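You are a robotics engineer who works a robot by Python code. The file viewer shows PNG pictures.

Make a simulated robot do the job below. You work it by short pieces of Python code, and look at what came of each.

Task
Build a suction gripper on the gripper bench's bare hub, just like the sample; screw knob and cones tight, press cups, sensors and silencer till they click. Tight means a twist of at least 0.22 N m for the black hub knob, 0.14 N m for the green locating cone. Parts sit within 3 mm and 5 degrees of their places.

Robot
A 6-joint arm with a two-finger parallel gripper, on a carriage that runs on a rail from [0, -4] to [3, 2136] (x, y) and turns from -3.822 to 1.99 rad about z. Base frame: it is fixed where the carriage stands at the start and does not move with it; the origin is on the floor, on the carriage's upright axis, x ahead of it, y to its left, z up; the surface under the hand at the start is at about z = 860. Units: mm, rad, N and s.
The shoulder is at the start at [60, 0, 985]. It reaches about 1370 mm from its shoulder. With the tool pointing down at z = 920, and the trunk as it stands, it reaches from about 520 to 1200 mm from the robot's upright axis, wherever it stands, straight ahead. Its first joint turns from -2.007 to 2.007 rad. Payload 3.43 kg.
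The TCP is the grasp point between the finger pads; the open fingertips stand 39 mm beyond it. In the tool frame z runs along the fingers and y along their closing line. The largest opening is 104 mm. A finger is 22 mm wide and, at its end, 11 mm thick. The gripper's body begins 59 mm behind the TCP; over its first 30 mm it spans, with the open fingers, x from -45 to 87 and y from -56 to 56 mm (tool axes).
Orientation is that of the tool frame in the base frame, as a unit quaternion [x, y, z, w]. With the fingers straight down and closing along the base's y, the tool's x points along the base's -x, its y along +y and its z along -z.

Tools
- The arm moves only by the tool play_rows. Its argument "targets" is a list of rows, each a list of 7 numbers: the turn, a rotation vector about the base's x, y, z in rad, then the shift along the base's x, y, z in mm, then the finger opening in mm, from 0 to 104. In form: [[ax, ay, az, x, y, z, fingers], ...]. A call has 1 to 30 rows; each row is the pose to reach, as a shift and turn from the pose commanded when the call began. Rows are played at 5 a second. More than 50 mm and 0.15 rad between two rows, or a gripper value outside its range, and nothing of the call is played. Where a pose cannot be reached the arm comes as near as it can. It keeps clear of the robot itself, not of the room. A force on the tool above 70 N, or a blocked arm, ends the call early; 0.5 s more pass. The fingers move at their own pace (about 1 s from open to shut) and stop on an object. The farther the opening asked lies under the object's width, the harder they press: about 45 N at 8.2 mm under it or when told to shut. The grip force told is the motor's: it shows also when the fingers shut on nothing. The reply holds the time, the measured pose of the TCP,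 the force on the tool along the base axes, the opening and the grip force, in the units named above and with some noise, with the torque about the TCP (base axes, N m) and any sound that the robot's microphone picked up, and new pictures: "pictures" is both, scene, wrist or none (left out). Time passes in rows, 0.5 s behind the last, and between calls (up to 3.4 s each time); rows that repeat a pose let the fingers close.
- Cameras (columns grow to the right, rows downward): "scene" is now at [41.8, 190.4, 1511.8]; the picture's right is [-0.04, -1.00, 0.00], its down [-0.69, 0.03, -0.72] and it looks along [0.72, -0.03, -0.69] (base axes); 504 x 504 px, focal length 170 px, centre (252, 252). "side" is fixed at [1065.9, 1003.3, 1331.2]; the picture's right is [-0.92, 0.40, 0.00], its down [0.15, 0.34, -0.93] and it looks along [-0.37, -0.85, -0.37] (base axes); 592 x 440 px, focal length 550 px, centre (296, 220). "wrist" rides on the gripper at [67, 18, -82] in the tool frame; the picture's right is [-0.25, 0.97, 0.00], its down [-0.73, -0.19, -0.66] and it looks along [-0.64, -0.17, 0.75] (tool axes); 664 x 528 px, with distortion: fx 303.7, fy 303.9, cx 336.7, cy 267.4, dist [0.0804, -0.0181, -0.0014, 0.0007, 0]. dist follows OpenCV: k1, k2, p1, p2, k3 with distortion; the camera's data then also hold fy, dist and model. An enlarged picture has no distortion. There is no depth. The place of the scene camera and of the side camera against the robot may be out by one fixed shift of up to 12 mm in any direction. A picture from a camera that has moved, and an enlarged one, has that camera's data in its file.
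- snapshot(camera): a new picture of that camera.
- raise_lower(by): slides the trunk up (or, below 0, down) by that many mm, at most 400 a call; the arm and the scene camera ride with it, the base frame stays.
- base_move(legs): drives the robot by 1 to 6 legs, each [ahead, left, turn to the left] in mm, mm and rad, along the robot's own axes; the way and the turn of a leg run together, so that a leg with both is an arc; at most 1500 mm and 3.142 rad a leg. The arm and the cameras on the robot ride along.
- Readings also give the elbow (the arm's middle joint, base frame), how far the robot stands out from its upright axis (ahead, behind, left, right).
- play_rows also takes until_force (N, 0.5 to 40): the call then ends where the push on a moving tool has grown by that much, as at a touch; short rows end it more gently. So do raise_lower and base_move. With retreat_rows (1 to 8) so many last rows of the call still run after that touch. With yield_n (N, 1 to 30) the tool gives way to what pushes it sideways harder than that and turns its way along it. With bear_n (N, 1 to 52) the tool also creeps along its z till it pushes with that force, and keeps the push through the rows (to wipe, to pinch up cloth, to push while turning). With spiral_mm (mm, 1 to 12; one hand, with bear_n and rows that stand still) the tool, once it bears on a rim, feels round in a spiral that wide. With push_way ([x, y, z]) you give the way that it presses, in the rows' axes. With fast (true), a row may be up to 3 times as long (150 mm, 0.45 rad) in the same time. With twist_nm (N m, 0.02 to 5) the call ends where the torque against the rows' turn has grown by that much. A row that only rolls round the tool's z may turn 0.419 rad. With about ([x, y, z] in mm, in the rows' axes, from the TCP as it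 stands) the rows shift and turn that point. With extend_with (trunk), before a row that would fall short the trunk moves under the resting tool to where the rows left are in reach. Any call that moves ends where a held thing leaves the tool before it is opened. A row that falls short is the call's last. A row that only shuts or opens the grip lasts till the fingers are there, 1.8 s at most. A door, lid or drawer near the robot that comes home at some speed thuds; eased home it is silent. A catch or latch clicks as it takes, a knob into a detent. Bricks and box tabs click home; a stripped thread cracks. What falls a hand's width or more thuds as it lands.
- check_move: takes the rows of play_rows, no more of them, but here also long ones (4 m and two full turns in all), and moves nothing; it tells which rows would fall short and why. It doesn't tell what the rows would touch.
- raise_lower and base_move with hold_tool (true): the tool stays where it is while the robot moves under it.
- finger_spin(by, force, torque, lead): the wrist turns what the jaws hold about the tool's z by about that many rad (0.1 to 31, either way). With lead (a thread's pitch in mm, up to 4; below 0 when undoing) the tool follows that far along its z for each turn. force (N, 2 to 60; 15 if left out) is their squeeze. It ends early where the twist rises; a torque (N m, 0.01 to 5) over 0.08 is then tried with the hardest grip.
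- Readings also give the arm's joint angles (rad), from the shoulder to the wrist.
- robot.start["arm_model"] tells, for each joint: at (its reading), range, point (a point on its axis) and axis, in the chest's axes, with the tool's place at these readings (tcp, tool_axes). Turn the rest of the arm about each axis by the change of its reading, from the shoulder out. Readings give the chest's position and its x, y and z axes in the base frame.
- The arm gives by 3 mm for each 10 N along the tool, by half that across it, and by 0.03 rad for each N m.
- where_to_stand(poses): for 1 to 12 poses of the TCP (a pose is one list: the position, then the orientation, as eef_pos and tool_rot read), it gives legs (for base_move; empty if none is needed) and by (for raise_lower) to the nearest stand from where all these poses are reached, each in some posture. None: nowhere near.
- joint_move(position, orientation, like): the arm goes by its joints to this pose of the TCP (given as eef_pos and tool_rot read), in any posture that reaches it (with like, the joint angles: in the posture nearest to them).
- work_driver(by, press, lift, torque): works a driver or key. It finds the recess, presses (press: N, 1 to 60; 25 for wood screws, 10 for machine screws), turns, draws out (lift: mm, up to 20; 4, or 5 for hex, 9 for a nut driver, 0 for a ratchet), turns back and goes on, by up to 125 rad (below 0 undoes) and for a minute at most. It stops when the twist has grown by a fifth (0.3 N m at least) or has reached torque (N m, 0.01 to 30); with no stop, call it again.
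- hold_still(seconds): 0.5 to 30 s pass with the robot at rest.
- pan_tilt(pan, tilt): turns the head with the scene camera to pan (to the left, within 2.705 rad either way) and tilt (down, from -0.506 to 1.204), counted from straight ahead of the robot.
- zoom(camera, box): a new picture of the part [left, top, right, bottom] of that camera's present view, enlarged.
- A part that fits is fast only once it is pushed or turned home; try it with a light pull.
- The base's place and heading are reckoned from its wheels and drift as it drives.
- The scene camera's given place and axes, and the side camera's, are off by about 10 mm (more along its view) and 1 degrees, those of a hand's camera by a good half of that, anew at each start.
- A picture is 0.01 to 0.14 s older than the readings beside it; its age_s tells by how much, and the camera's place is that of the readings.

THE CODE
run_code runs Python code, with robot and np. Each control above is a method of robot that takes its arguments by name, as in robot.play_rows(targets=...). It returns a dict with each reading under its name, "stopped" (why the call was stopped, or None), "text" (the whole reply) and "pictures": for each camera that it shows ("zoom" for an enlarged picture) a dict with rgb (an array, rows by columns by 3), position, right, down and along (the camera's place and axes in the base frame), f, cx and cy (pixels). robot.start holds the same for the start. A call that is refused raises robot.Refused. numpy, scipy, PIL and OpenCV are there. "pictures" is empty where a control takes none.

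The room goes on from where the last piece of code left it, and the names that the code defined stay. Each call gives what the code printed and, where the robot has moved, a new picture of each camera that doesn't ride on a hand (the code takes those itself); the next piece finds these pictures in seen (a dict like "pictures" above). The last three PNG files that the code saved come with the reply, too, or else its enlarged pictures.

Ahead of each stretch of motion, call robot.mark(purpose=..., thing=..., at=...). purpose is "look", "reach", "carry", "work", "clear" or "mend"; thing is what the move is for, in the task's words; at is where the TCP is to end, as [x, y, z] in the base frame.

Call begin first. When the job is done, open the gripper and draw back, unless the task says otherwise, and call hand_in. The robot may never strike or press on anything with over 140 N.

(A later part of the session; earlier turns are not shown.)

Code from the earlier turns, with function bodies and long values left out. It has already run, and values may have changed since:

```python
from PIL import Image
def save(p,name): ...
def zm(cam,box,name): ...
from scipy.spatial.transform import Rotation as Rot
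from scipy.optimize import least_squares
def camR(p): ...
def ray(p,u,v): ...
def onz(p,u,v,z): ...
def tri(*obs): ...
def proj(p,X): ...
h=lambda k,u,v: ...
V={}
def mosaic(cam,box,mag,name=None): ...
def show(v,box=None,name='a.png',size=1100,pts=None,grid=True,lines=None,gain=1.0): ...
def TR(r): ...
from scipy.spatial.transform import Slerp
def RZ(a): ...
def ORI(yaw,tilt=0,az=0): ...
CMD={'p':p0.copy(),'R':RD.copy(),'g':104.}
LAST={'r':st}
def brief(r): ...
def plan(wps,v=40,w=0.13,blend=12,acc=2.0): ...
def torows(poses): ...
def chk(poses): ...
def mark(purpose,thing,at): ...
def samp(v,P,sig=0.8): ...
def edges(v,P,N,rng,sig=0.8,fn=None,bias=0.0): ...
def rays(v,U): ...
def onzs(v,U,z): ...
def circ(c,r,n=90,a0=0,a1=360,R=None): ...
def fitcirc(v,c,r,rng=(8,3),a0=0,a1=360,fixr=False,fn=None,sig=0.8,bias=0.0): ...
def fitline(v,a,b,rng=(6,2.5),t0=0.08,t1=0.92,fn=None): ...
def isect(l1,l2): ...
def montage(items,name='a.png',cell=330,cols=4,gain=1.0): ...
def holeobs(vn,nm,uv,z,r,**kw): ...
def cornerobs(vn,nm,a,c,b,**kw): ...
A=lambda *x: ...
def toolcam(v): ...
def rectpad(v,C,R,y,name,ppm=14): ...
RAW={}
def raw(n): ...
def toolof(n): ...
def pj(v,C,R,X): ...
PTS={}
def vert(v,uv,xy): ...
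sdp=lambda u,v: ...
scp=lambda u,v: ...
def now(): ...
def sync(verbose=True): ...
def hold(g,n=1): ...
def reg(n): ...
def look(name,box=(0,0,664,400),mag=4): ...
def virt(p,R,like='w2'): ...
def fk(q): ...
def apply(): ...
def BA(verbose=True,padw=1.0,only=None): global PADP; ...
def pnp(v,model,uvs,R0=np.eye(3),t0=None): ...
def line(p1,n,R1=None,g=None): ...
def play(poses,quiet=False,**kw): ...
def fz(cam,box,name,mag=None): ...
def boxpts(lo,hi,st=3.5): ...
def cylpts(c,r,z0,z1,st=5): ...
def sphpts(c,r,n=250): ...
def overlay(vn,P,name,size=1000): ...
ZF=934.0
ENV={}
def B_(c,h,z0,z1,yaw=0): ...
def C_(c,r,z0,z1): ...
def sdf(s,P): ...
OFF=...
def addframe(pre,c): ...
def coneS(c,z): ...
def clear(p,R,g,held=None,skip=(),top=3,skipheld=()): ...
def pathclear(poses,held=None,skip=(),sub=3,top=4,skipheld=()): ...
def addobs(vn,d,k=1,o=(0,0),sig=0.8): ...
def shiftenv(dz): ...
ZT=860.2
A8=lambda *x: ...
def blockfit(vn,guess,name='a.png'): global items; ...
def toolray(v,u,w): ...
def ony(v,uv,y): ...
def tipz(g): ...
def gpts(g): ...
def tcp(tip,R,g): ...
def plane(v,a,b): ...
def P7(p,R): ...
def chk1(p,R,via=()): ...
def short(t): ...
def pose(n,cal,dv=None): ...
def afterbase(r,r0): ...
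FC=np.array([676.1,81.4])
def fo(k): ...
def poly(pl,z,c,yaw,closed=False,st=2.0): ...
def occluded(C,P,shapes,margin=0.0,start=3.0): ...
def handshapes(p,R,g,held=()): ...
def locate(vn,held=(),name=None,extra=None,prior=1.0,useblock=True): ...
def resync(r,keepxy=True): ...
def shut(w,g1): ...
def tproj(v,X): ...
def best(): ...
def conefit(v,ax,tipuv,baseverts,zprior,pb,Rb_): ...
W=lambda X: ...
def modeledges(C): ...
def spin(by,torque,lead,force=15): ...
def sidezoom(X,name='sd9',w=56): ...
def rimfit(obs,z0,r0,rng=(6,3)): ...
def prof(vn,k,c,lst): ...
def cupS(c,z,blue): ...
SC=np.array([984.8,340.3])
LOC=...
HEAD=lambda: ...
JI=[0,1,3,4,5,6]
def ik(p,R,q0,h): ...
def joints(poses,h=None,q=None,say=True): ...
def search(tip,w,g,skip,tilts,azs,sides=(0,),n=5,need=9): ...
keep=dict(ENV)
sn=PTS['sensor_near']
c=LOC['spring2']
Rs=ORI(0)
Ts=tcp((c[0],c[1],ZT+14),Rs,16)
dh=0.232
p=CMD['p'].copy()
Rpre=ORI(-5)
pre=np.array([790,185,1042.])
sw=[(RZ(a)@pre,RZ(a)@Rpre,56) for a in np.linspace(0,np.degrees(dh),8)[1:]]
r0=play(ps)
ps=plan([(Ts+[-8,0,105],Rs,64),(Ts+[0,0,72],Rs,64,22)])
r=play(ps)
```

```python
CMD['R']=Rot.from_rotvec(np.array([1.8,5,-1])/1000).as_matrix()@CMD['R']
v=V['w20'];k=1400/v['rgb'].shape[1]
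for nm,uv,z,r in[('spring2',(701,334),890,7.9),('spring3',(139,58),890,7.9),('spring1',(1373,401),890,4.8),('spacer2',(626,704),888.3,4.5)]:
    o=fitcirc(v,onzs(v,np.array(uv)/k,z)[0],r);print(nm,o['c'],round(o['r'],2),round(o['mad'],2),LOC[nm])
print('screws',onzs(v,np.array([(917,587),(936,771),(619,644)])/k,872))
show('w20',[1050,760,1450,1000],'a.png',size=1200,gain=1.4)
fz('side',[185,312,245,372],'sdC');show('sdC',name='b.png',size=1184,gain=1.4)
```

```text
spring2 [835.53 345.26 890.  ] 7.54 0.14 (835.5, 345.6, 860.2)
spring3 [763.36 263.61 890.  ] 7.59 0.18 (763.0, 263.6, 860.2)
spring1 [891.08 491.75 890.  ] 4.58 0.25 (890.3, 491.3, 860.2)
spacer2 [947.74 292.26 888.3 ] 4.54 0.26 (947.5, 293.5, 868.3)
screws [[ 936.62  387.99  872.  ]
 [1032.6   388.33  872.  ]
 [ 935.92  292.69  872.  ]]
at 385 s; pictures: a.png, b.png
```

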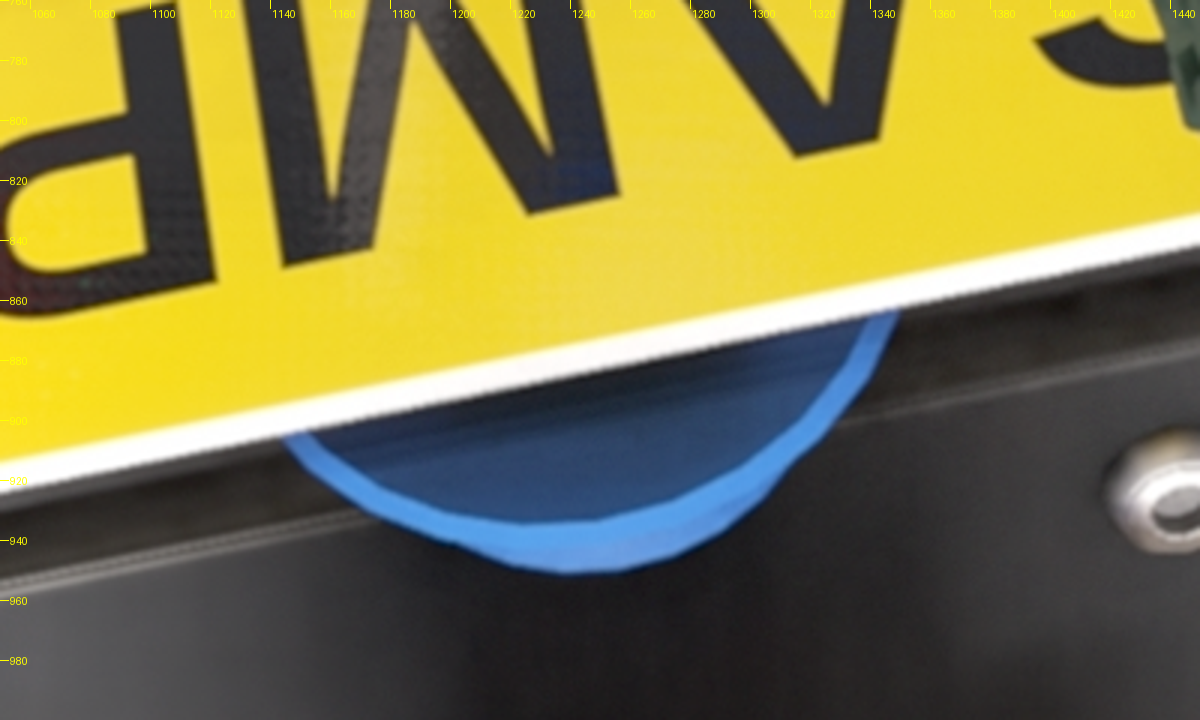

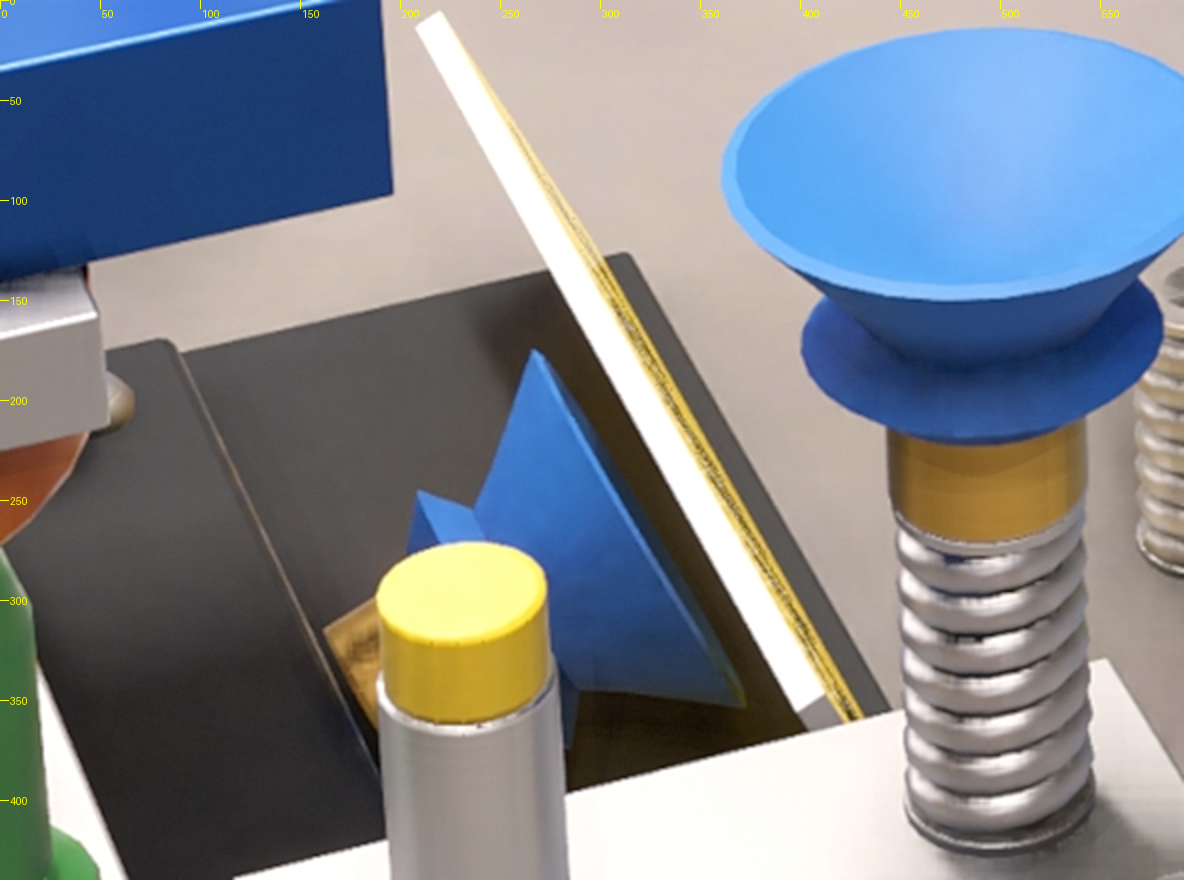

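```python
LOC['spacer2']=(947.7,292.5,868.3);LOC['spring1']=(890.7,491.5,ZT);ENV['spacer2']=[C_(LOC['spacer2'],7.8,868.3,888.3)]
def frame_of(n):
    n=n/np.linalg.norm(n);a=np.cross([0,1.,0],n);a/=np.linalg.norm(a);return np.c_[a,np.cross(n,a),n]
def cupaxis(az,el): return np.array([np.cos(el)*np.cos(az),np.cos(el)*np.sin(az),np.sin(el)])
def f(x):
    n=cupaxis(x[3],x[4]);F=frame_of(n);c=x[:3];out=[]
    def dist(vn,uv,cc,r,sg):
        U=proj(V[vn],circ(cc,r,720,R=F));out.append(np.linalg.norm(U-uv,axis=1).min()/sg)
    for uv in[(1144.5,905),(1175,931),(1200,940.5),(1312,916),(1332,895),(1350,864)]:dist('w20',uv,c,20,1.5)
    for uv in[(441,519),(460,501),(484,495),(510,501),(530,519)]:dist('scB',np.array(uv)/2,c,20,1.0)
    U=proj(V['sdC'],circ(c,20,720,R=F));d=np.array([0.5,0.866]);s_=U@d
    out+=list((U[s_.argmin()]-np.array([536,350])/2)/1.5)+list((U[s_.argmax()]-np.array([746,708])/2)/1.5)
    U=proj(V['sdC'],circ(c-30*n,8,720,R=F));out+=list((U[(U@d).argmin()]-np.array([323,629])/2)/2.5)
    U=proj(V['sdC'],circ(c-16.3*n,14.3,720,R=F));s_=U@d;out+=list((U[s_.argmin()]-np.array([417,490])/2)/2.5)+list((U[s_.argmax()]-np.array([568,750])/2)/2.5)
    return np.array(out)
o=least_squares(f,[897,358,882,np.pi,0.4],diff_step=1e-4);B4c=o.x[:3];B4n=cupaxis(*o.x[3:]);print(B4c,B4n,np.degrees(o.x[3:]),o.fun)
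F=frame_of(B4n);print('lowest',circ(B4c,20,R=F)[:,2].min(),circ(B4c-30*B4n,8,R=F)[:,2].min(),circ(B4c-16.3*B4n,14.3,R=F)[:,2].min(),'base centre',B4c-30*B4n)
print('sign top corners',onzs(V['sdC'],np.array([(415,28),(441,10),(800,712),(826,695)])/2,896))
mark('reach','spring',Ts)
ps=plan([(Ts+[0,0,35],Rs,30,18),(Ts+[0,0,12],Rs,28,16),(Ts,Rs,27,10)]);print(pathclear(ps));r=play(ps);r=shut(15.6,5)
look('w21',(255,110,421,380),4);show('w21',name='a.png',size=900)
```

```text
[896.51 353.33 883.02] [-0.9   0.05  0.44] [176.7  26. ] [ 0.21  1.61  1.66  0.28  0.48  0.12  0.21  0.21  0.22  0.15  0.46 -2.14 -0.99 -0.32 -0.73  0.28 -0.5  -0.59  0.21 -0.02 -0.26]
lowest 865.0501839303023 862.6836050499566 863.0275392923877 base centre [923.43 351.78 869.87]
sign top corners [[896.83 276.28 896.  ]
 [893.39 273.84 896.  ]
 [896.42 406.02 896.  ]
 [893.48 404.5  896.  ]]
[(5.6, 'fing', 'spring2', 5), (11.8, 'fing', 'table', 6), (30.8, 'fing', 'tray', 6), (31.5, 'fing', 'sign', 6)]
t 386.9 pos [835.7 345.8 896.9] cmd [835.5 345.6 895.6] rot err [ 2. -2.  0.] F [-0.3, -0.3, -0.1] T [-0.01, -0.03, -0.02] gap 27.4 grip 0.1 q [-0.169, 0.784, 0.0, 1.681, 0.003, 0.674, 0.401]  
   | joints allow a turn about the tool's z of: [2.618, -3.316]
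t 388.3 pos [835.6 345.8 896.7] cmd [835.5 345.6 895.6] rot err [ 2. -2.  0.] F [0.0, 0.7, 0.1] T [-0.01, 0.03, -0.01] gap 15.6 grip 37.8 q [-0.169, 0.784, 0.0, 1.681, 0.003, 0.674, 0.401]  
   | mean force: [-0.12, -0.11, -0.08]
   | joints allow a turn about the tool's z of: [2.618, -3.316]
w21 tool [834.22 345.82 896.31] -cmd [-1.28  0.22  0.71] rot mrad [ 2.83 -2.43  1.33]
at 388 s; pictures: scene, side, a.png
```

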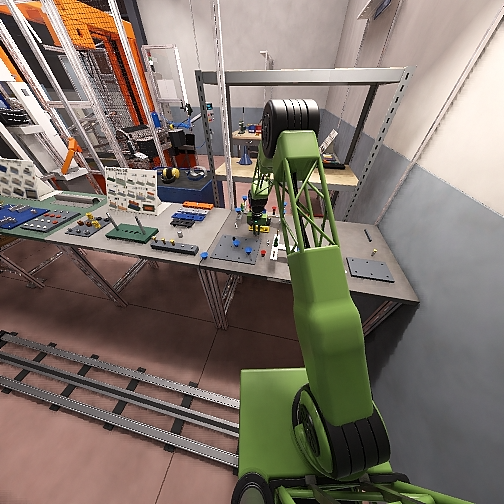

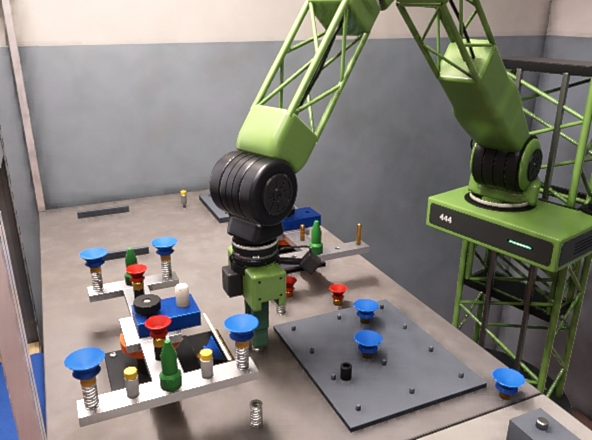

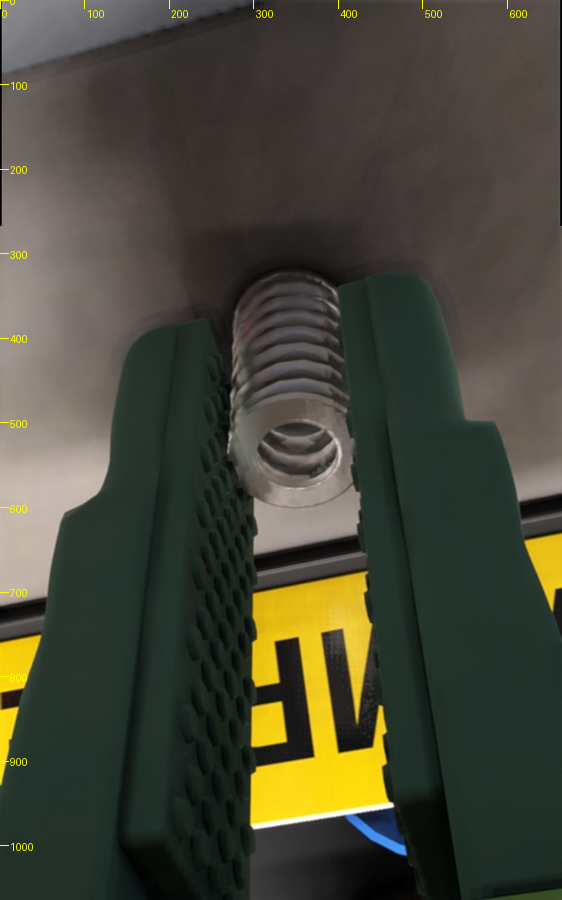

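```python
H={}
def inhand(vn,uvtop,ztop,h,r,fit=None,axis=None):
    """part's foot and axis in the tool frame, from its top centre while it still stands"""
    v=V[vn];pb,Rb=best();ax=Rb.T@np.array([0,0,1.]) if axis is None else axis;uv=np.array(uvtop,float)
    if fit:
        o=fitcirc(v,onzs(v,uv,ztop)[0],fit,rng=(6,3));uv=o['uv'];print('rim r',round(o['r'],2),'mad',round(o['mad'],2))
    o,d=toolray(v,*uv);t=(ztop-(pb+Rb@o)[2])/(Rb@d)[2];top=o+d*t
    H.update(foot=top-h*ax,ax=ax,h=h,r=r,top=top);H['pts']=np.r_[cylpts((0,0),r,0,h,3.5)]@frame_of(ax).T+H['foot']
    print('top in tool',top,'foot',H['foot'],'axis',ax)
def upright(R):
    """turn R so that the held part's axis is vertical"""
    a=R@H['ax'];c=np.cross(a,[0,0,1.]);return Rot.from_rotvec(c/max(np.linalg.norm(c),1e-9)*np.arcsin(min(1,np.linalg.norm(c)))).as_matrix()@R
def hoverlook(vn,tgt,box=(90,0,600,380)):
    look(vn,box,3);rr=H['r']+1
    p,R=locate(vn,[(H['foot']+H['ax']*H['h']/2,(rr+6*abs(H['ax'][0]),rr,H['h']/2+2))],'my/loc.png');ft=p+R@H['foot'];print('foot err',ft-tgt)
    F=frame_of(R@H['ax']);v=V[vn]
    L=lambda v:[proj(v,circ(ft,H.get('rf',H['r']),R=F)),proj(v,circ(ft+H['h']*F[:,2],H['r'],R=F)),proj(v,circ(tgt,H.get('rt',2.3)))]
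    u=proj(v,ft+H['h']*F[:,2]*0.3)[0];show(vn,[u[0]-170,u[1]-200,u[0]+170,u[1]+200],'my/t1.png',size=660,lines=L(v),gain=1.3)
    s=sidezoom(tgt+[0,0,10]);show('sd9',[90,0,502,440],name='my/t2.png',size=660,lines=L(s))
    a,b=Image.open('my/t1.png'),Image.open('my/t2.png');M=Image.new('RGB',(a.width+b.width,660));M.paste(a,(0,0));M.paste(b,(a.width,0));M.save('a.png')
    print('side px/mm',round(1.5*s['f']/np.linalg.norm(tgt-s['position']),1))
    return ft-tgt
def go(wps,held=None,need=5,skip=(),ignore=(),**kw):
    ps=plan(wps,**kw);pc=pathclear(ps,held,skip=skip,top=7);print(pc);Q=joints(ps)
    bad=[x for x in pc if x[0]<need and x[2] not in ignore]
    t=robot.check_move(targets=torows(ps if len(ps)<=30 else ps[1::2][:29]+[ps[-1]]))['text']
    if bad or not t.startswith('every'): print('NOT moved',bad,t);return None
    return play(ps)
inhand('w21',np.array((297,452))/0.848,890.2,30,7.8,fit=7.6)
ENV.pop('spring2')
tgt=np.array([*fo('D'),974.1]);Rq=upright(ORI(-20));Tq=tgt-Rq@H['foot']
mark('carry','spring',Tq-[0,0,40])
r=go([(Ts+[0,0,40],None,5,18),(Ts+[-25,-30,160],Rq,5,36),(Tq+[10,40,48],Rq,5),(Tq+[0,0,28],Rq,5,25),(Tq+[0,0,5],Rq,5,11)],H['pts'],ignore=('table',))
if r: err=hoverlook('w22',tgt)
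```

```text
rim r 7.88 mad 0.95
top in tool [0.83 0.06 6.  ] foot [ 0.87  0.01 36.  ] axis [-0.  0. -1.]
[(0.6, 'held', 'table', 0), (6.2, 'held', 'stemD', 20), (17.4, 'fing', 'table', 0), (21.7, 'fing', 'stemD', 20), (32.0, 'fing', 'tray', 0), (32.2, 'fing', 'coneR', 20), (32.8, 'held', 'tray', 0)]
J1 -0.169..0.354 J4max 2.24 J5 -0.00..0.00 J6 0.51..0.86 J7 0.23..0.71 | step J5 0.00 J7 0.09 | end [0.35 0.39 0.   2.24 0.   0.51 0.23]
t 392.9 pos [ 624.2  -53.7 1014.8] cmd [ 624.61  -53.36 1015.1 ] rot err [-3.7 -1.7 -0.6] F [-0.7, 0.3, -0.1] T [0.0, -0.01, -0.03] gap 15.6 grip 38.4 q [0.353, 0.384, 0.0, 2.241, -0.003, 0.513, 0.234]  
   | joints allow a turn about the tool's z of: [2.793, -3.142]
w22 tool [ 623.81  -54.05 1015.22] -cmd [-0.8  -0.69  0.11] rot mrad [-3.29 -0.29  0.57]
w22 located: n 195 good 171 dv [0.82 1.2  0.31 0.06 0.02 0.61] +- [0.18 0.13 0.23] mad 0.45 true-cmd [0.02 0.51 0.42]
foot err [0.03 0.39 5.42]
side px/mm 7.2
at 393 s; pictures: scene, side, t1.png, t2.png, a.png
```

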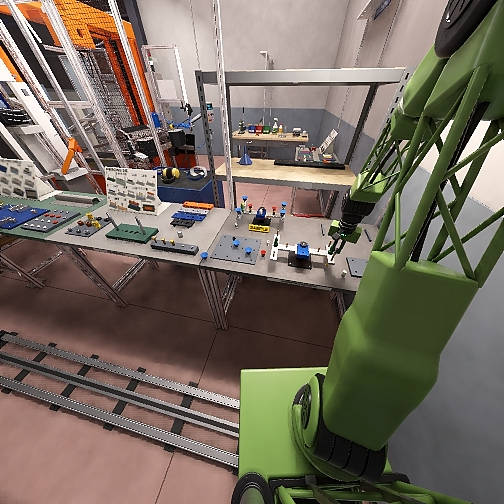

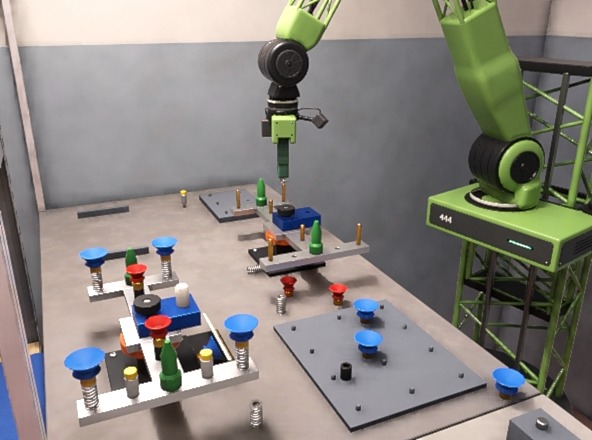

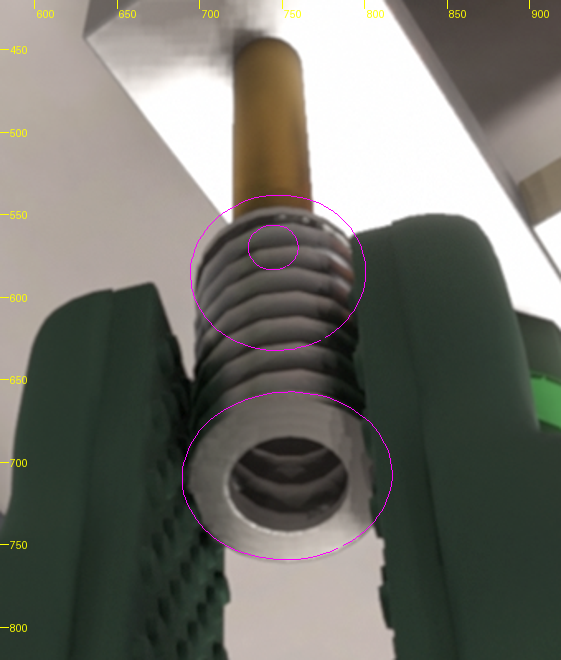

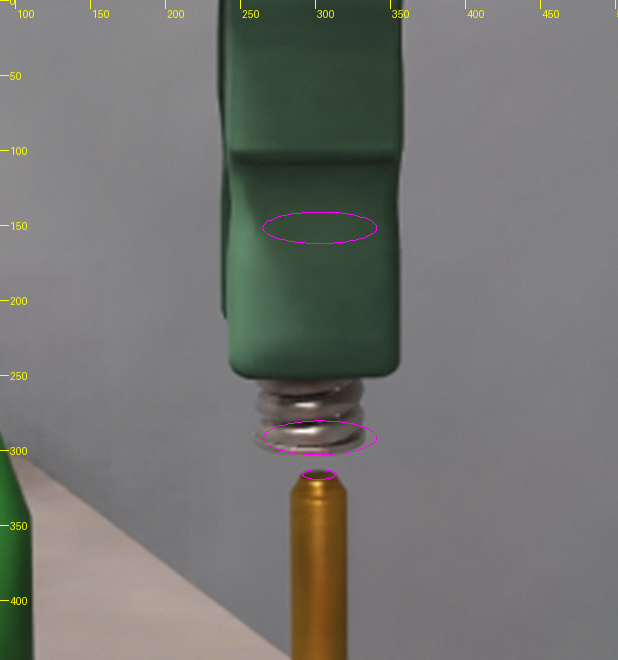

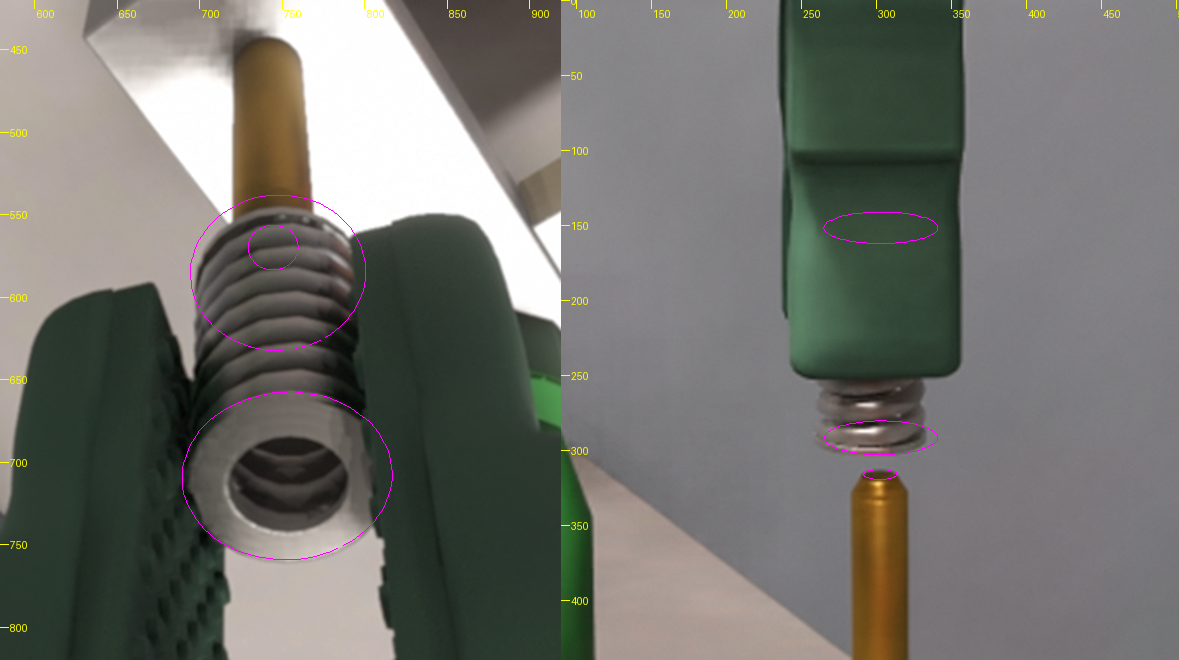

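```python
def montage(items,name='a.png',cell=330,cols=4,gain=1.0):
    ims=[]
    for it in items:
        v,uv,half=it[:3];kw=it[3] if len(it)>3 else {}
        show(v,[uv[0]-half,uv[1]-half,uv[0]+half,uv[1]+half],'my/t.bmp',size=cell,gain=gain,**kw);ims.append(Image.open('my/t.bmp').copy())
    cols=min(cols,len(ims));M=Image.new('RGB',(cols*cell,-(-len(ims)//cols)*cell))
    for i,im in enumerate(ims):M.paste(im,((i%cols)*cell,(i//cols)*cell))
    M.save(name)
def hoverlook(vn,tgt,box=(90,0,600,380)):
    look(vn,box,3);rr=H['r']+1
    p,R=locate(vn,[(H['foot']+H['ax']*H['h']/2,(rr+H['h']/2*abs(H['ax'][0]),rr,H['h']/2+2+rr*abs(H['ax'][0])))],'my/loc.bmp');ft=p+R@H['foot'];print('foot err',ft-tgt)
    F=frame_of(R@H['ax']);v=V[vn];H['pose']=(p,R)
    L=lambda v:[proj(v,circ(ft,H.get('rf',H['r']),R=F)),proj(v,circ(ft+H['h']*F[:,2],H['r'],R=F)),proj(v,circ(tgt,H.get('rt',2.3)))]
    u=proj(v,ft+H['h']*F[:,2]*0.3)[0];show(vn,[u[0]-170,u[1]-200,u[0]+170,u[1]+200],'my/t1.bmp',size=660,lines=L(v),gain=1.3)
    s=sidezoom(tgt+[0,0,10]);show('sd9',[90,0,502,440],name='my/t2.bmp',size=660,lines=L(s))
    a,b=Image.open('my/t1.bmp'),Image.open('my/t2.bmp');M=Image.new('RGB',(a.width+b.width,660));M.paste(a,(0,0));M.paste(b,(a.width,0));M.save('a.png')
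    print('side px/mm',round(1.5*s['f']/np.linalg.norm(tgt-s['position']),1))
    return ft-tgt
def lower(dxy,depth,slow=9,force=7,over=4,fast=4.5):
    c=CMD['p']+np.array([dxy[0],dxy[1],0]);z0=c[2];ds=[];d=0
    while d<depth+over:
        d+=2.3 if (d<slow or d>depth-6) else fast;ds.append(min(d,depth+over))
    r=play([(c+[0,0,-d],CMD['R'],CMD['g']) for d in ds],until_force=force);print('went down',round(z0-CMD['p'][2],1),'of',depth);return z0-CMD['p'][2]
d=lower((-1.0,0.0),45.7)
v=sidezoom(tgt+[0,0,-15]);show('sd9',name='b.png',size=700,lines=[proj(v,circ((*tgt[:2],933.8),7.6))])
```

```text
t 396.5 pos [624.7 -53.8 970.1] cmd [623.61 -53.36 970.1 ] rot err [-3.7 -1.7 -0.6] F [0.1, -0.5, 0.0] T [0.03, 0.01, -0.01] gap 15.6 grip 37.8 q [0.353, 0.447, 0.0, 2.279, -0.003, 0.414, 0.236] STOP stopped in row 15: the force on the tool changed by as much as was asked; the commanded pose now lies on the row's line, as far along as the tool got
   | joints allow a turn about the tool's z of: [2.793, -3.142]
   | stopped in row 15: the force on the tool changed by as much as was asked; the commanded pose now lies on the row's line, as far along as the tool got
went down 45.0 of 45.7
at 396 s; pictures: scene, side, b.png
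```

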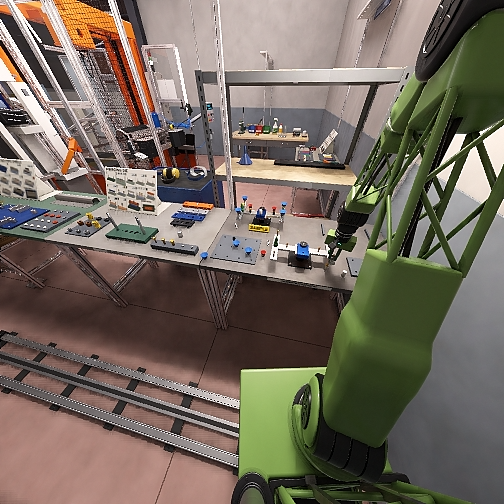

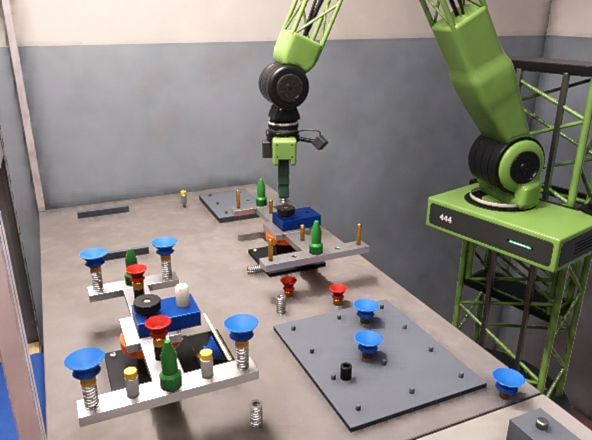

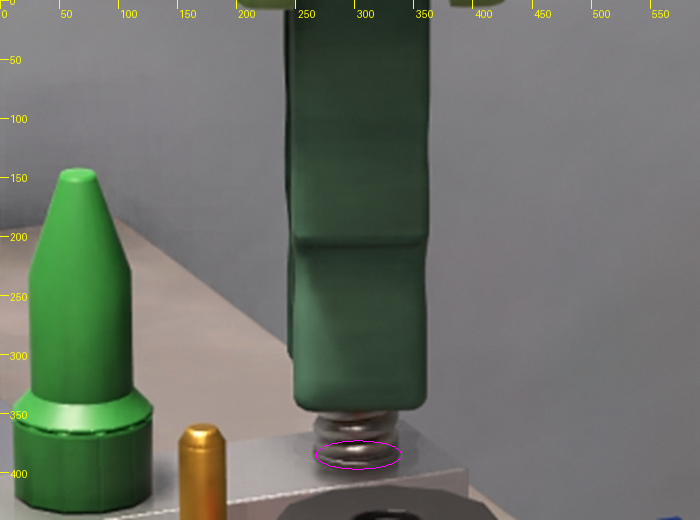

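```python
ENV['sprD']=[C_(fo('D'),8,934,964)]
fz('side',[235,252,285,289],'sdD');v=V['w19']
show('sdD',name='a.png',size=700);show('w19',[110,440,330,640],'b.png',size=660)
for nm,uv in dict(end=(398,732)).items(): print(onz(V['sd1'],uv[0]/1.858,uv[1]/1.858,868))
print(onz(V['w6'],337*2590/1400,545*2590/1400,868))
```

```text
[765.91 110.38 868.  ]
[767.53 106.44 868.  ]
at 396 s; pictures: a.png, b.png
```

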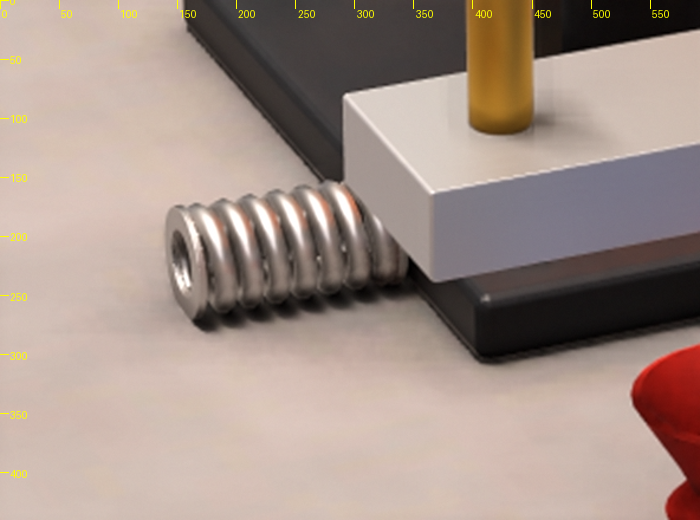

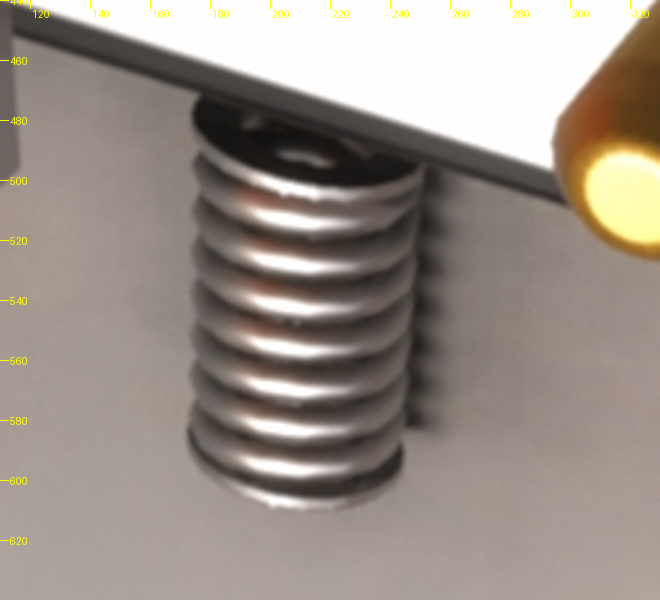

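```python
e0,e1=onzs(V['w19'],[(212.5,486),(208.5,590)],868);print(e0,e1,np.linalg.norm(e1-e0),tri((V['w19'],208.5,590),(V['sdD'],156.5,221.7)))
ua=(e1-e0)/np.linalg.norm(e1-e0);aza=np.degrees(np.arctan2(ua[1],ua[0]));print(aza)
m4=(e0+e1)/2;ENV['spring4']=[B_(m4,(15,7.8),ZT,ZT+15.6,aza)]
R4=ORI(aza,50,aza+180);tip4=m4-0.5*ua;tip4[2]=ZT+2.2+11*np.sin(np.radians(50));T4=tcp(tip4,R4,15.6)
print(T4,clear(T4,R4,25,top=6))
ax4=R4.T@ua;ft4=(e0-T4)@R4;print(ax4,ft4)
H.update(ax=ax4,foot=ft4)
for yw in(-150,-135,-120,-105):
    Rq=upright(ORI(yw,40,yw));Tq=np.array([*fo('C'),933.8])-Rq@ft4
    print(yw,clear(Tq,Rq,26,skip=('stemC',),top=4));joints([(Tq,Rq,5)],q=[0.1,0.8,0,1.7,0.3,1.3,2.3])
```

```text
[736.45 110.02 868.  ] [765.11 109.17 868.  ] 28.666065041171997 (array([765.58, 108.95, 867.23]), array([0.1, 0.1]))
-1.690961468045195
[766.61 109.13 884.53] [(1.0, 'fing', 'table'), (4.7, 'fing', 'spring4'), (10.0, 'fing', 'base'), (27.0, 'wrist', 'S_cupD'), (32.3, 'box', 'table'), (43.9, 'body', 'table')]
[-0.64  0.   -0.77] [ 6.73  0.   33.73]
-150 [(5.4, 'fing', 'frame'), (25.9, 'fing', 'coneR'), (34.4, 'fing', 'stR'), (48.3, 'fing', 'stemRR')]
J1 0.100..0.222 J4max 1.78 J5 -0.33..0.30 J6 1.28..1.30 J7 2.30..2.83 | step J5 0.63 J7 0.53 | end [ 0.22  0.73  0.    1.78 -0.33  1.28  2.83]
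-135 [(5.5, 'fing', 'frame'), (20.2, 'fing', 'coneR'), (28.8, 'fing', 'stR'), (44.6, 'fing', 'stemRR')]
J1 0.100..0.181 J4max 1.84 J5 -0.48..0.30 J6 1.20..1.30 J7 2.30..2.72 | step J5 0.78 J7 0.42 | end [ 0.18  0.7   0.    1.84 -0.48  1.2   2.72]
-120 [(5.4, 'fing', 'frame'), (16.2, 'fing', 'coneR'), (24.8, 'fing', 'stR'), (39.5, 'fing', 'stemRR')]
J1 0.100..0.146 J4max 1.91 J5 -0.63..0.30 J6 1.10..1.30 J7 2.30..2.64 | step J5 0.93 J7 0.34 | end [ 0.15  0.68  0.    1.91 -0.63  1.1   2.64]
-105 [(5.4, 'fing', 'frame'), (14.9, 'fing', 'coneR'), (23.6, 'fing', 'stR'), (31.9, 'fing', 'stemRR')]
J1 0.100..0.120 J4max 1.99 J5 -0.80..0.30 J6 0.98..1.30 J7 2.30..2.57 | step J5 1.10 J7 0.27 | end [ 0.12  0.64  0.    1.99 -0.8   0.98  2.57]
at 396 s; pictures: none, as the robot has not moved
```

```python
T4=T4+[0,0,0.5];p=CMD['p'].copy()
mark('clear','spring',p+[0,0,45]);play(hold(26),quiet=True)
mark('reach','spring',T4)
r=go([(p+[0,0,55],None,26,22),(p+[45,45,78],ORI(-14,10,180),26),(T4-125*R4[:,2]+[-25,-10,25],R4,26),(T4-55*R4[:,2],R4,26,26),(T4-14*R4[:,2],R4,25,18),(T4,R4,25,8)],need=4,ignore=('table','spring4'))
if r:
    r=shut(15.6,5);look('w23',(255,110,421,380),4);v=V['w23']
    F=frame_of(ax4);show('w23',name='a.png',size=900,lines=[tproj(v,circ(ft4,7.6,R=F)),tproj(v,circ(ft4+29.5*ax4,7.6,R=F))])
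```

```text
[(1.5, 'fing', 'table', 18), (4.7, 'fing', 'sprD', 0), (4.7, 'fing', 'spring4', 16), (8.6, 'fing', 'stemD', 0), (10.3, 'fing', 'base', 18), (14.5, 'fing', 'frame', 0), (25.7, 'fing', 'coneR', 0)]
J1 0.132..0.354 J4max 2.28 J5 -0.01..0.10 J6 0.41..1.71 J7 0.08..0.24 | step J5 0.02 J7 0.02 | end [0.13 0.91 0.   1.61 0.1  1.48 0.08]
t 401.5 pos [767.1 110.3 885.5] cmd [766.61 109.13 885.03] rot err [ 0.8 -3.5 -1.8] F [0.0, 0.4, -0.4] T [0.0, -0.01, 0.03] gap 25.1 grip 0.1 q [0.131, 0.909, 0.0, 1.614, 0.101, 1.484, 0.079]  
   | joints allow a turn about the tool's z of: [2.793, -2.967]
t 402.6 pos [767.1 110.4 885.3] cmd [766.61 109.13 885.03] rot err [ 0.8 -3.5 -1.8] F [-0.4, -0.3, -0.6] T [0.02, 0.0, -0.04] gap 14.5 grip 41.6 q [0.131, 0.908, 0.0, 1.616, 0.101, 1.484, 0.079]  
   | mean force: [0.01, 0.05, -0.08]
   | joints allow a turn about the tool's z of: [2.793, -2.967]
w23 tool [766.32 109.36 886.66] -cmd [-0.29  0.24  1.63] rot mrad [-0.07 -2.49  0.94]
at 403 s; pictures: scene, side, a.png
```

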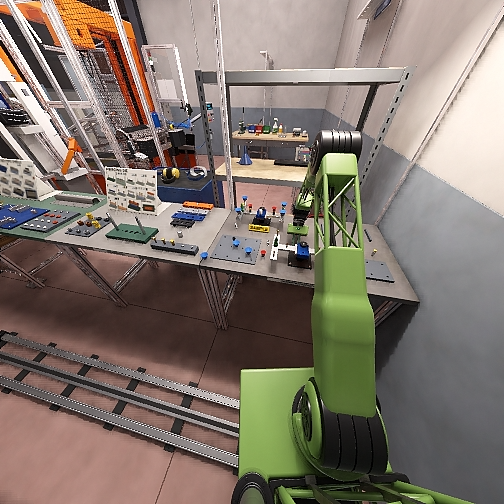

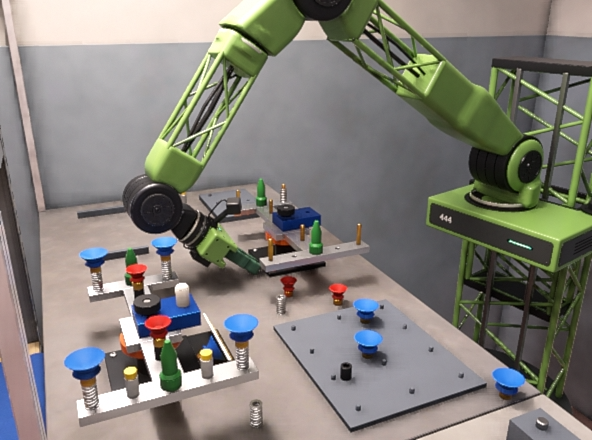

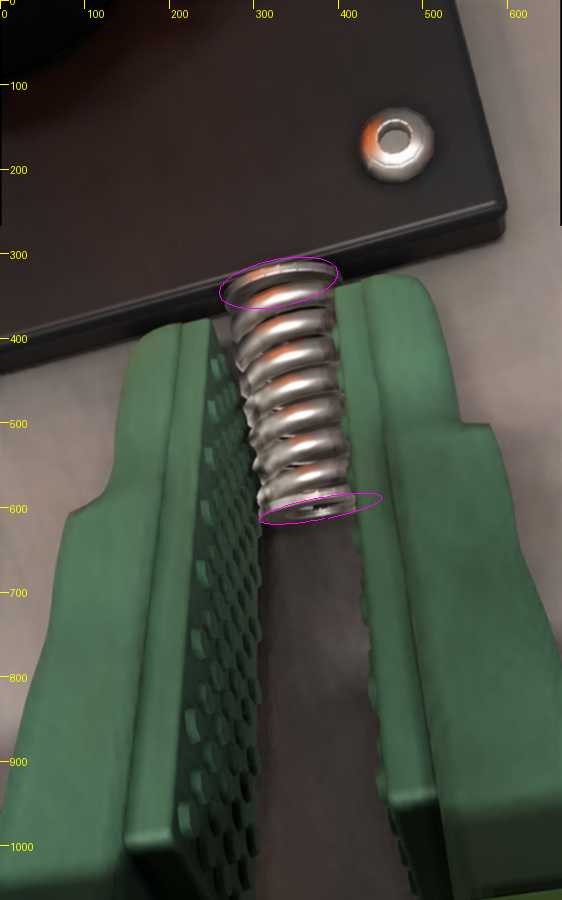

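```python
ENV.pop('spring4')
ft4b=ft4+[0,0.3,0.3];H.update(foot=ft4b,ax=ax4,h=29.7,r=7.6);H['pts']=cylpts((0,0),7.8,0,30,3.5)@frame_of(ax4).T+ft4b
tgt=np.array([*fo('C'),974.1]);Rq=upright(ORI(-140,40,-140));Tq=tgt-Rq@H['foot']
Rm=Slerp([0,1],Rot.from_matrix([R4,Rq]))
mark('carry','spring',Tq-[0,0,40])
r=go([(T4+[10,0,22],None,5,12),(T4+[8,-15,85],Rm(0.12).as_matrix(),5,30),(Tq+[8,10,34],Rq,5),(Tq+[0,0,22],Rq,5,20),(Tq+[0,0,5],Rq,5,11)],H['pts'],need=3,ignore=('table','base'),w=0.14)
if r: err=hoverlook('w24',tgt)
```

```text
[(0.2, 'held', 'base', 0), (1.1, 'held', 'table', 0), (4.8, 'fing', 'table', 0), (6.2, 'held', 'stemC', 24), (15.2, 'fing', 'base', 0), (16.2, 'fing', 'stemC', 24), (27.5, 'wrist', 'S_cupD', 0)]
J1 0.131..0.194 J4max 1.79 J5 -0.42..0.10 J6 1.27..1.53 J7 0.08..2.73 | step J5 0.04 J7 0.15 | end [ 0.19  0.66  0.    1.79 -0.42  1.3   2.73]
t 407.8 pos [ 741.2  -42.9 1010.5] cmd [ 740.48  -42.21 1009.49] rot err [-3.7  1.9 -2.2] F [-0.1, -0.1, -0.1] T [0.01, -0.02, -0.01] gap 14.5 grip 41.5 q [0.194, 0.663, 0.0, 1.791, -0.421, 1.3, 2.73]  
   | joints allow a turn about the tool's z of: [0.175, -5.585]
w24 tool [ 741.51  -41.48 1010.39] -cmd [1.03 0.73 0.89] rot mrad [-0.69  0.96 -0.29]
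w24 located: n 230 good 210 dv [ 1.27 -0.46  0.06 -0.52 -0.42 -0.28] +- [0.24 0.16 0.2 ] mad 0.47 true-cmd [2.29 0.27 0.95]
foot err [2.27 0.24 5.97]
side px/mm 7.4
at 408 s; pictures: scene, side, a.png
```

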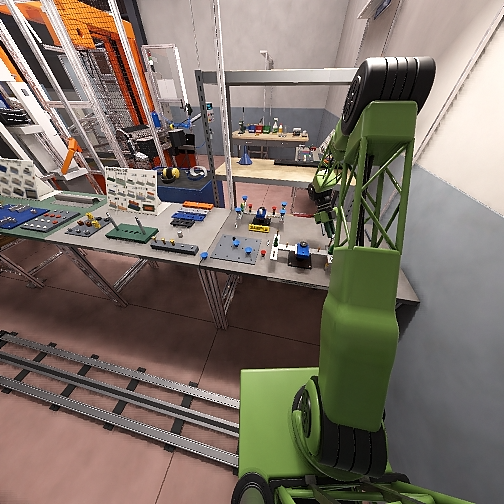

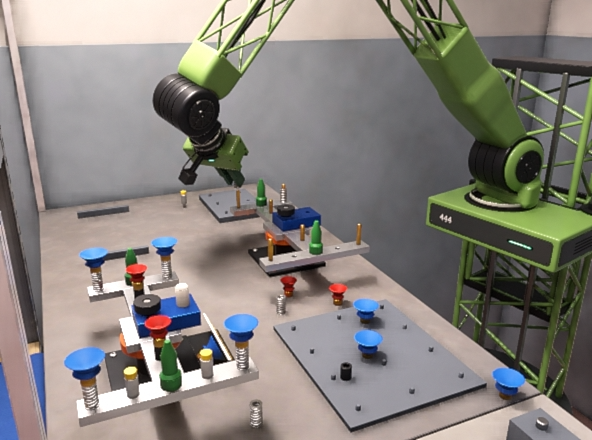

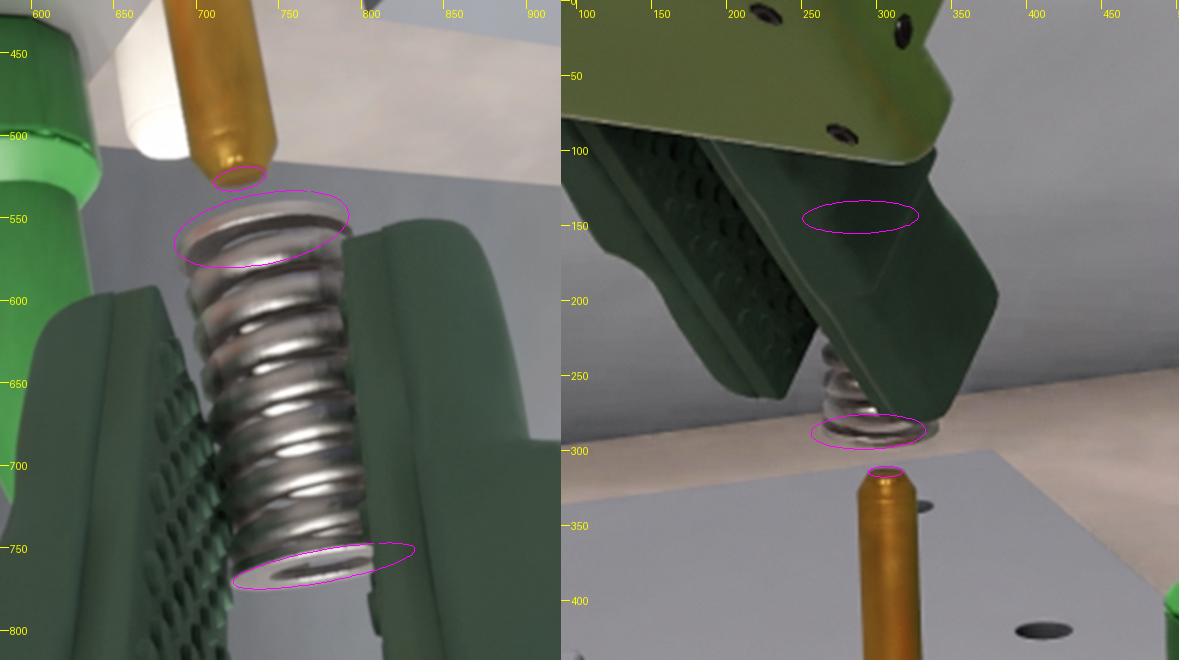

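```python
def scenezoom(X,name='sc9',w=42):
    q=robot.snapshot(camera='scene')['pictures']['scene'];q['cam']='scene';V['_s']=q;RAW.pop('_s',None);reg('_s');u=proj(q,X)[0]
    l=int(np.clip(u[0]-w/2,0,504-w));t=int(np.clip(u[1]-w/2,0,504-w));return fz('scene',[l,t,l+w,t+w],name)
p,R=H['pose'];ft=p+R@H['foot']
v=scenezoom(tgt);show('sc9',name='a.png',size=700,lines=[proj(v,circ(ft,7.6)),proj(v,circ(tgt,2.3))],gain=1.3)
Image.open('my/loc.bmp').save('b.png')
```

```text
at 408 s; pictures: a.png, b.png
```

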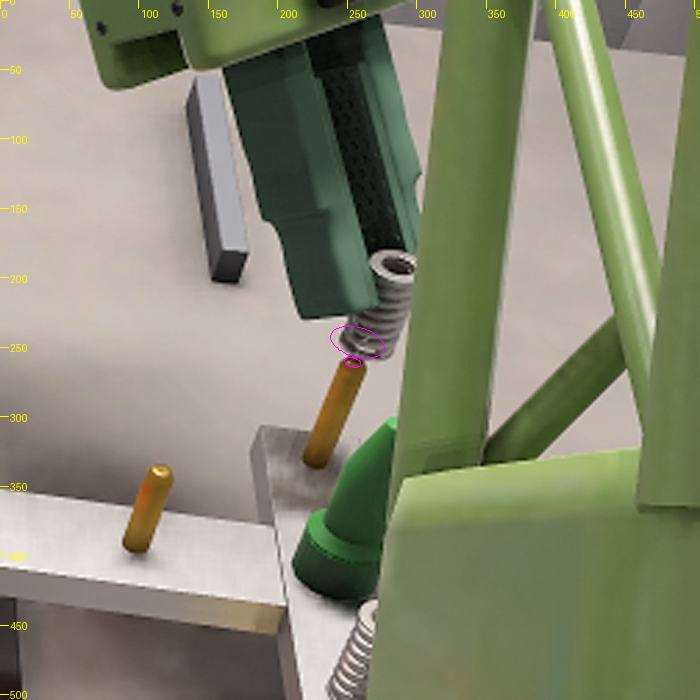

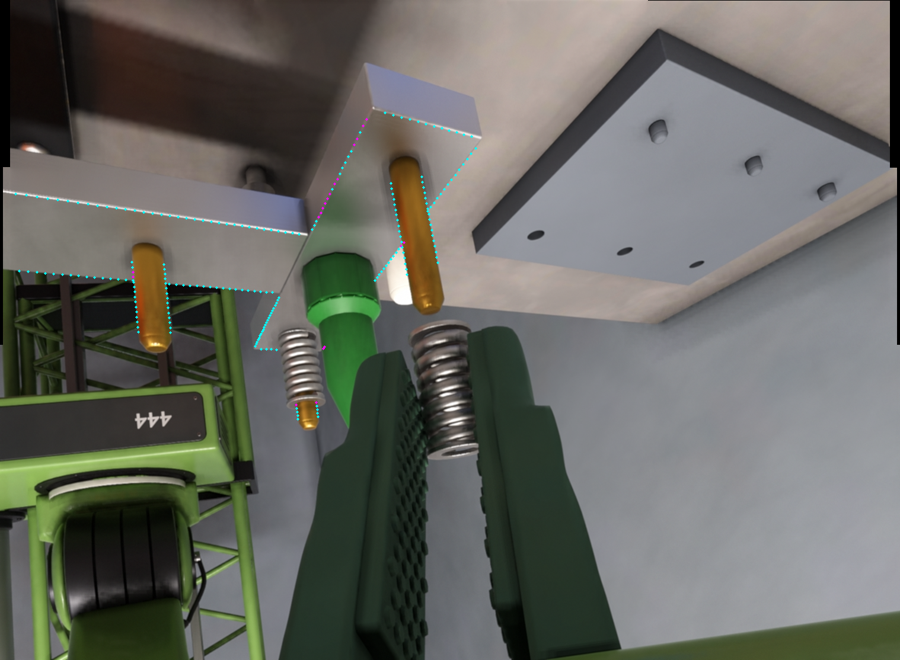

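```python
def wpix(vn,u,w):
    """pixel of the hoverlook montage's wrist half -> mosaic pixel"""
    p,R=H['pose'];F=frame_of(R@H['ax']);c=proj(V[vn],p+R@H['foot']+H['h']*F[:,2]*0.3)[0]
    return np.array([round(c[0]-170)+u/1.65,round(c[1]-200)+w/1.65])
spix=lambda u,w:np.array([90+(u-561)/1.5,w/1.5])
ftt,e=tri((V['w24'],*wpix('w24',267,237)),(V['sd9'],*spix(881,429)),(V['sc9'],368/1.389,344/1.389));print(ftt-tgt,e)
tp,e=tri((V['w24'],*wpix('w24',326,567)),(V['sc9'],393/1.389,264/1.389));print(tp-ftt,e)
st_,e=tri((V['w24'],*wpix('w24',236,178)),(V['sd9'],*spix(886,471)),(V['sc9'],353/1.389,362/1.389));print('stem',st_-tgt,e)
```

```text
[ 0.39 -1.74  5.98] [0.53 0.66 1.12]
[ 1.24  1.29 29.64] [0.12 0.12]
stem [-0.02  0.16  0.07] [0.25 0.08 0.18]
at 408 s; pictures: none, as the robot has not moved
```

```python
d=lower((-0.5,1.7),46.2)
v=sidezoom(tgt+[0,0,-15]);show('sd9',name='b.png',size=700,lines=[proj(v,circ((*tgt[:2],933.8),7.6))])
```

```text
t 410.6 pos [741.1 -40.1 976.2] cmd [739.98 -40.51 976.2 ] rot err [-3.2  0.8  4.7] F [2.1, -3.3, 0.5] T [-0.01, 0.01, 0.09] gap 14.5 grip 41.0 q [0.19, 0.698, 0.0, 1.812, -0.429, 1.25, 2.752] STOP stopped in row 11: the force on the tool changed by as much as was asked; the commanded pose now lies on the row's line, as far along as the tool got
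   | joints allow a turn about the tool's z of: [0.175, -5.76]
   | stopped in row 11: the force on the tool changed by as much as was asked; the commanded pose now lies on the row's line, as far along as the tool got
went down 33.3 of 46.2
at 411 s; pictures: scene, side, b.png
```

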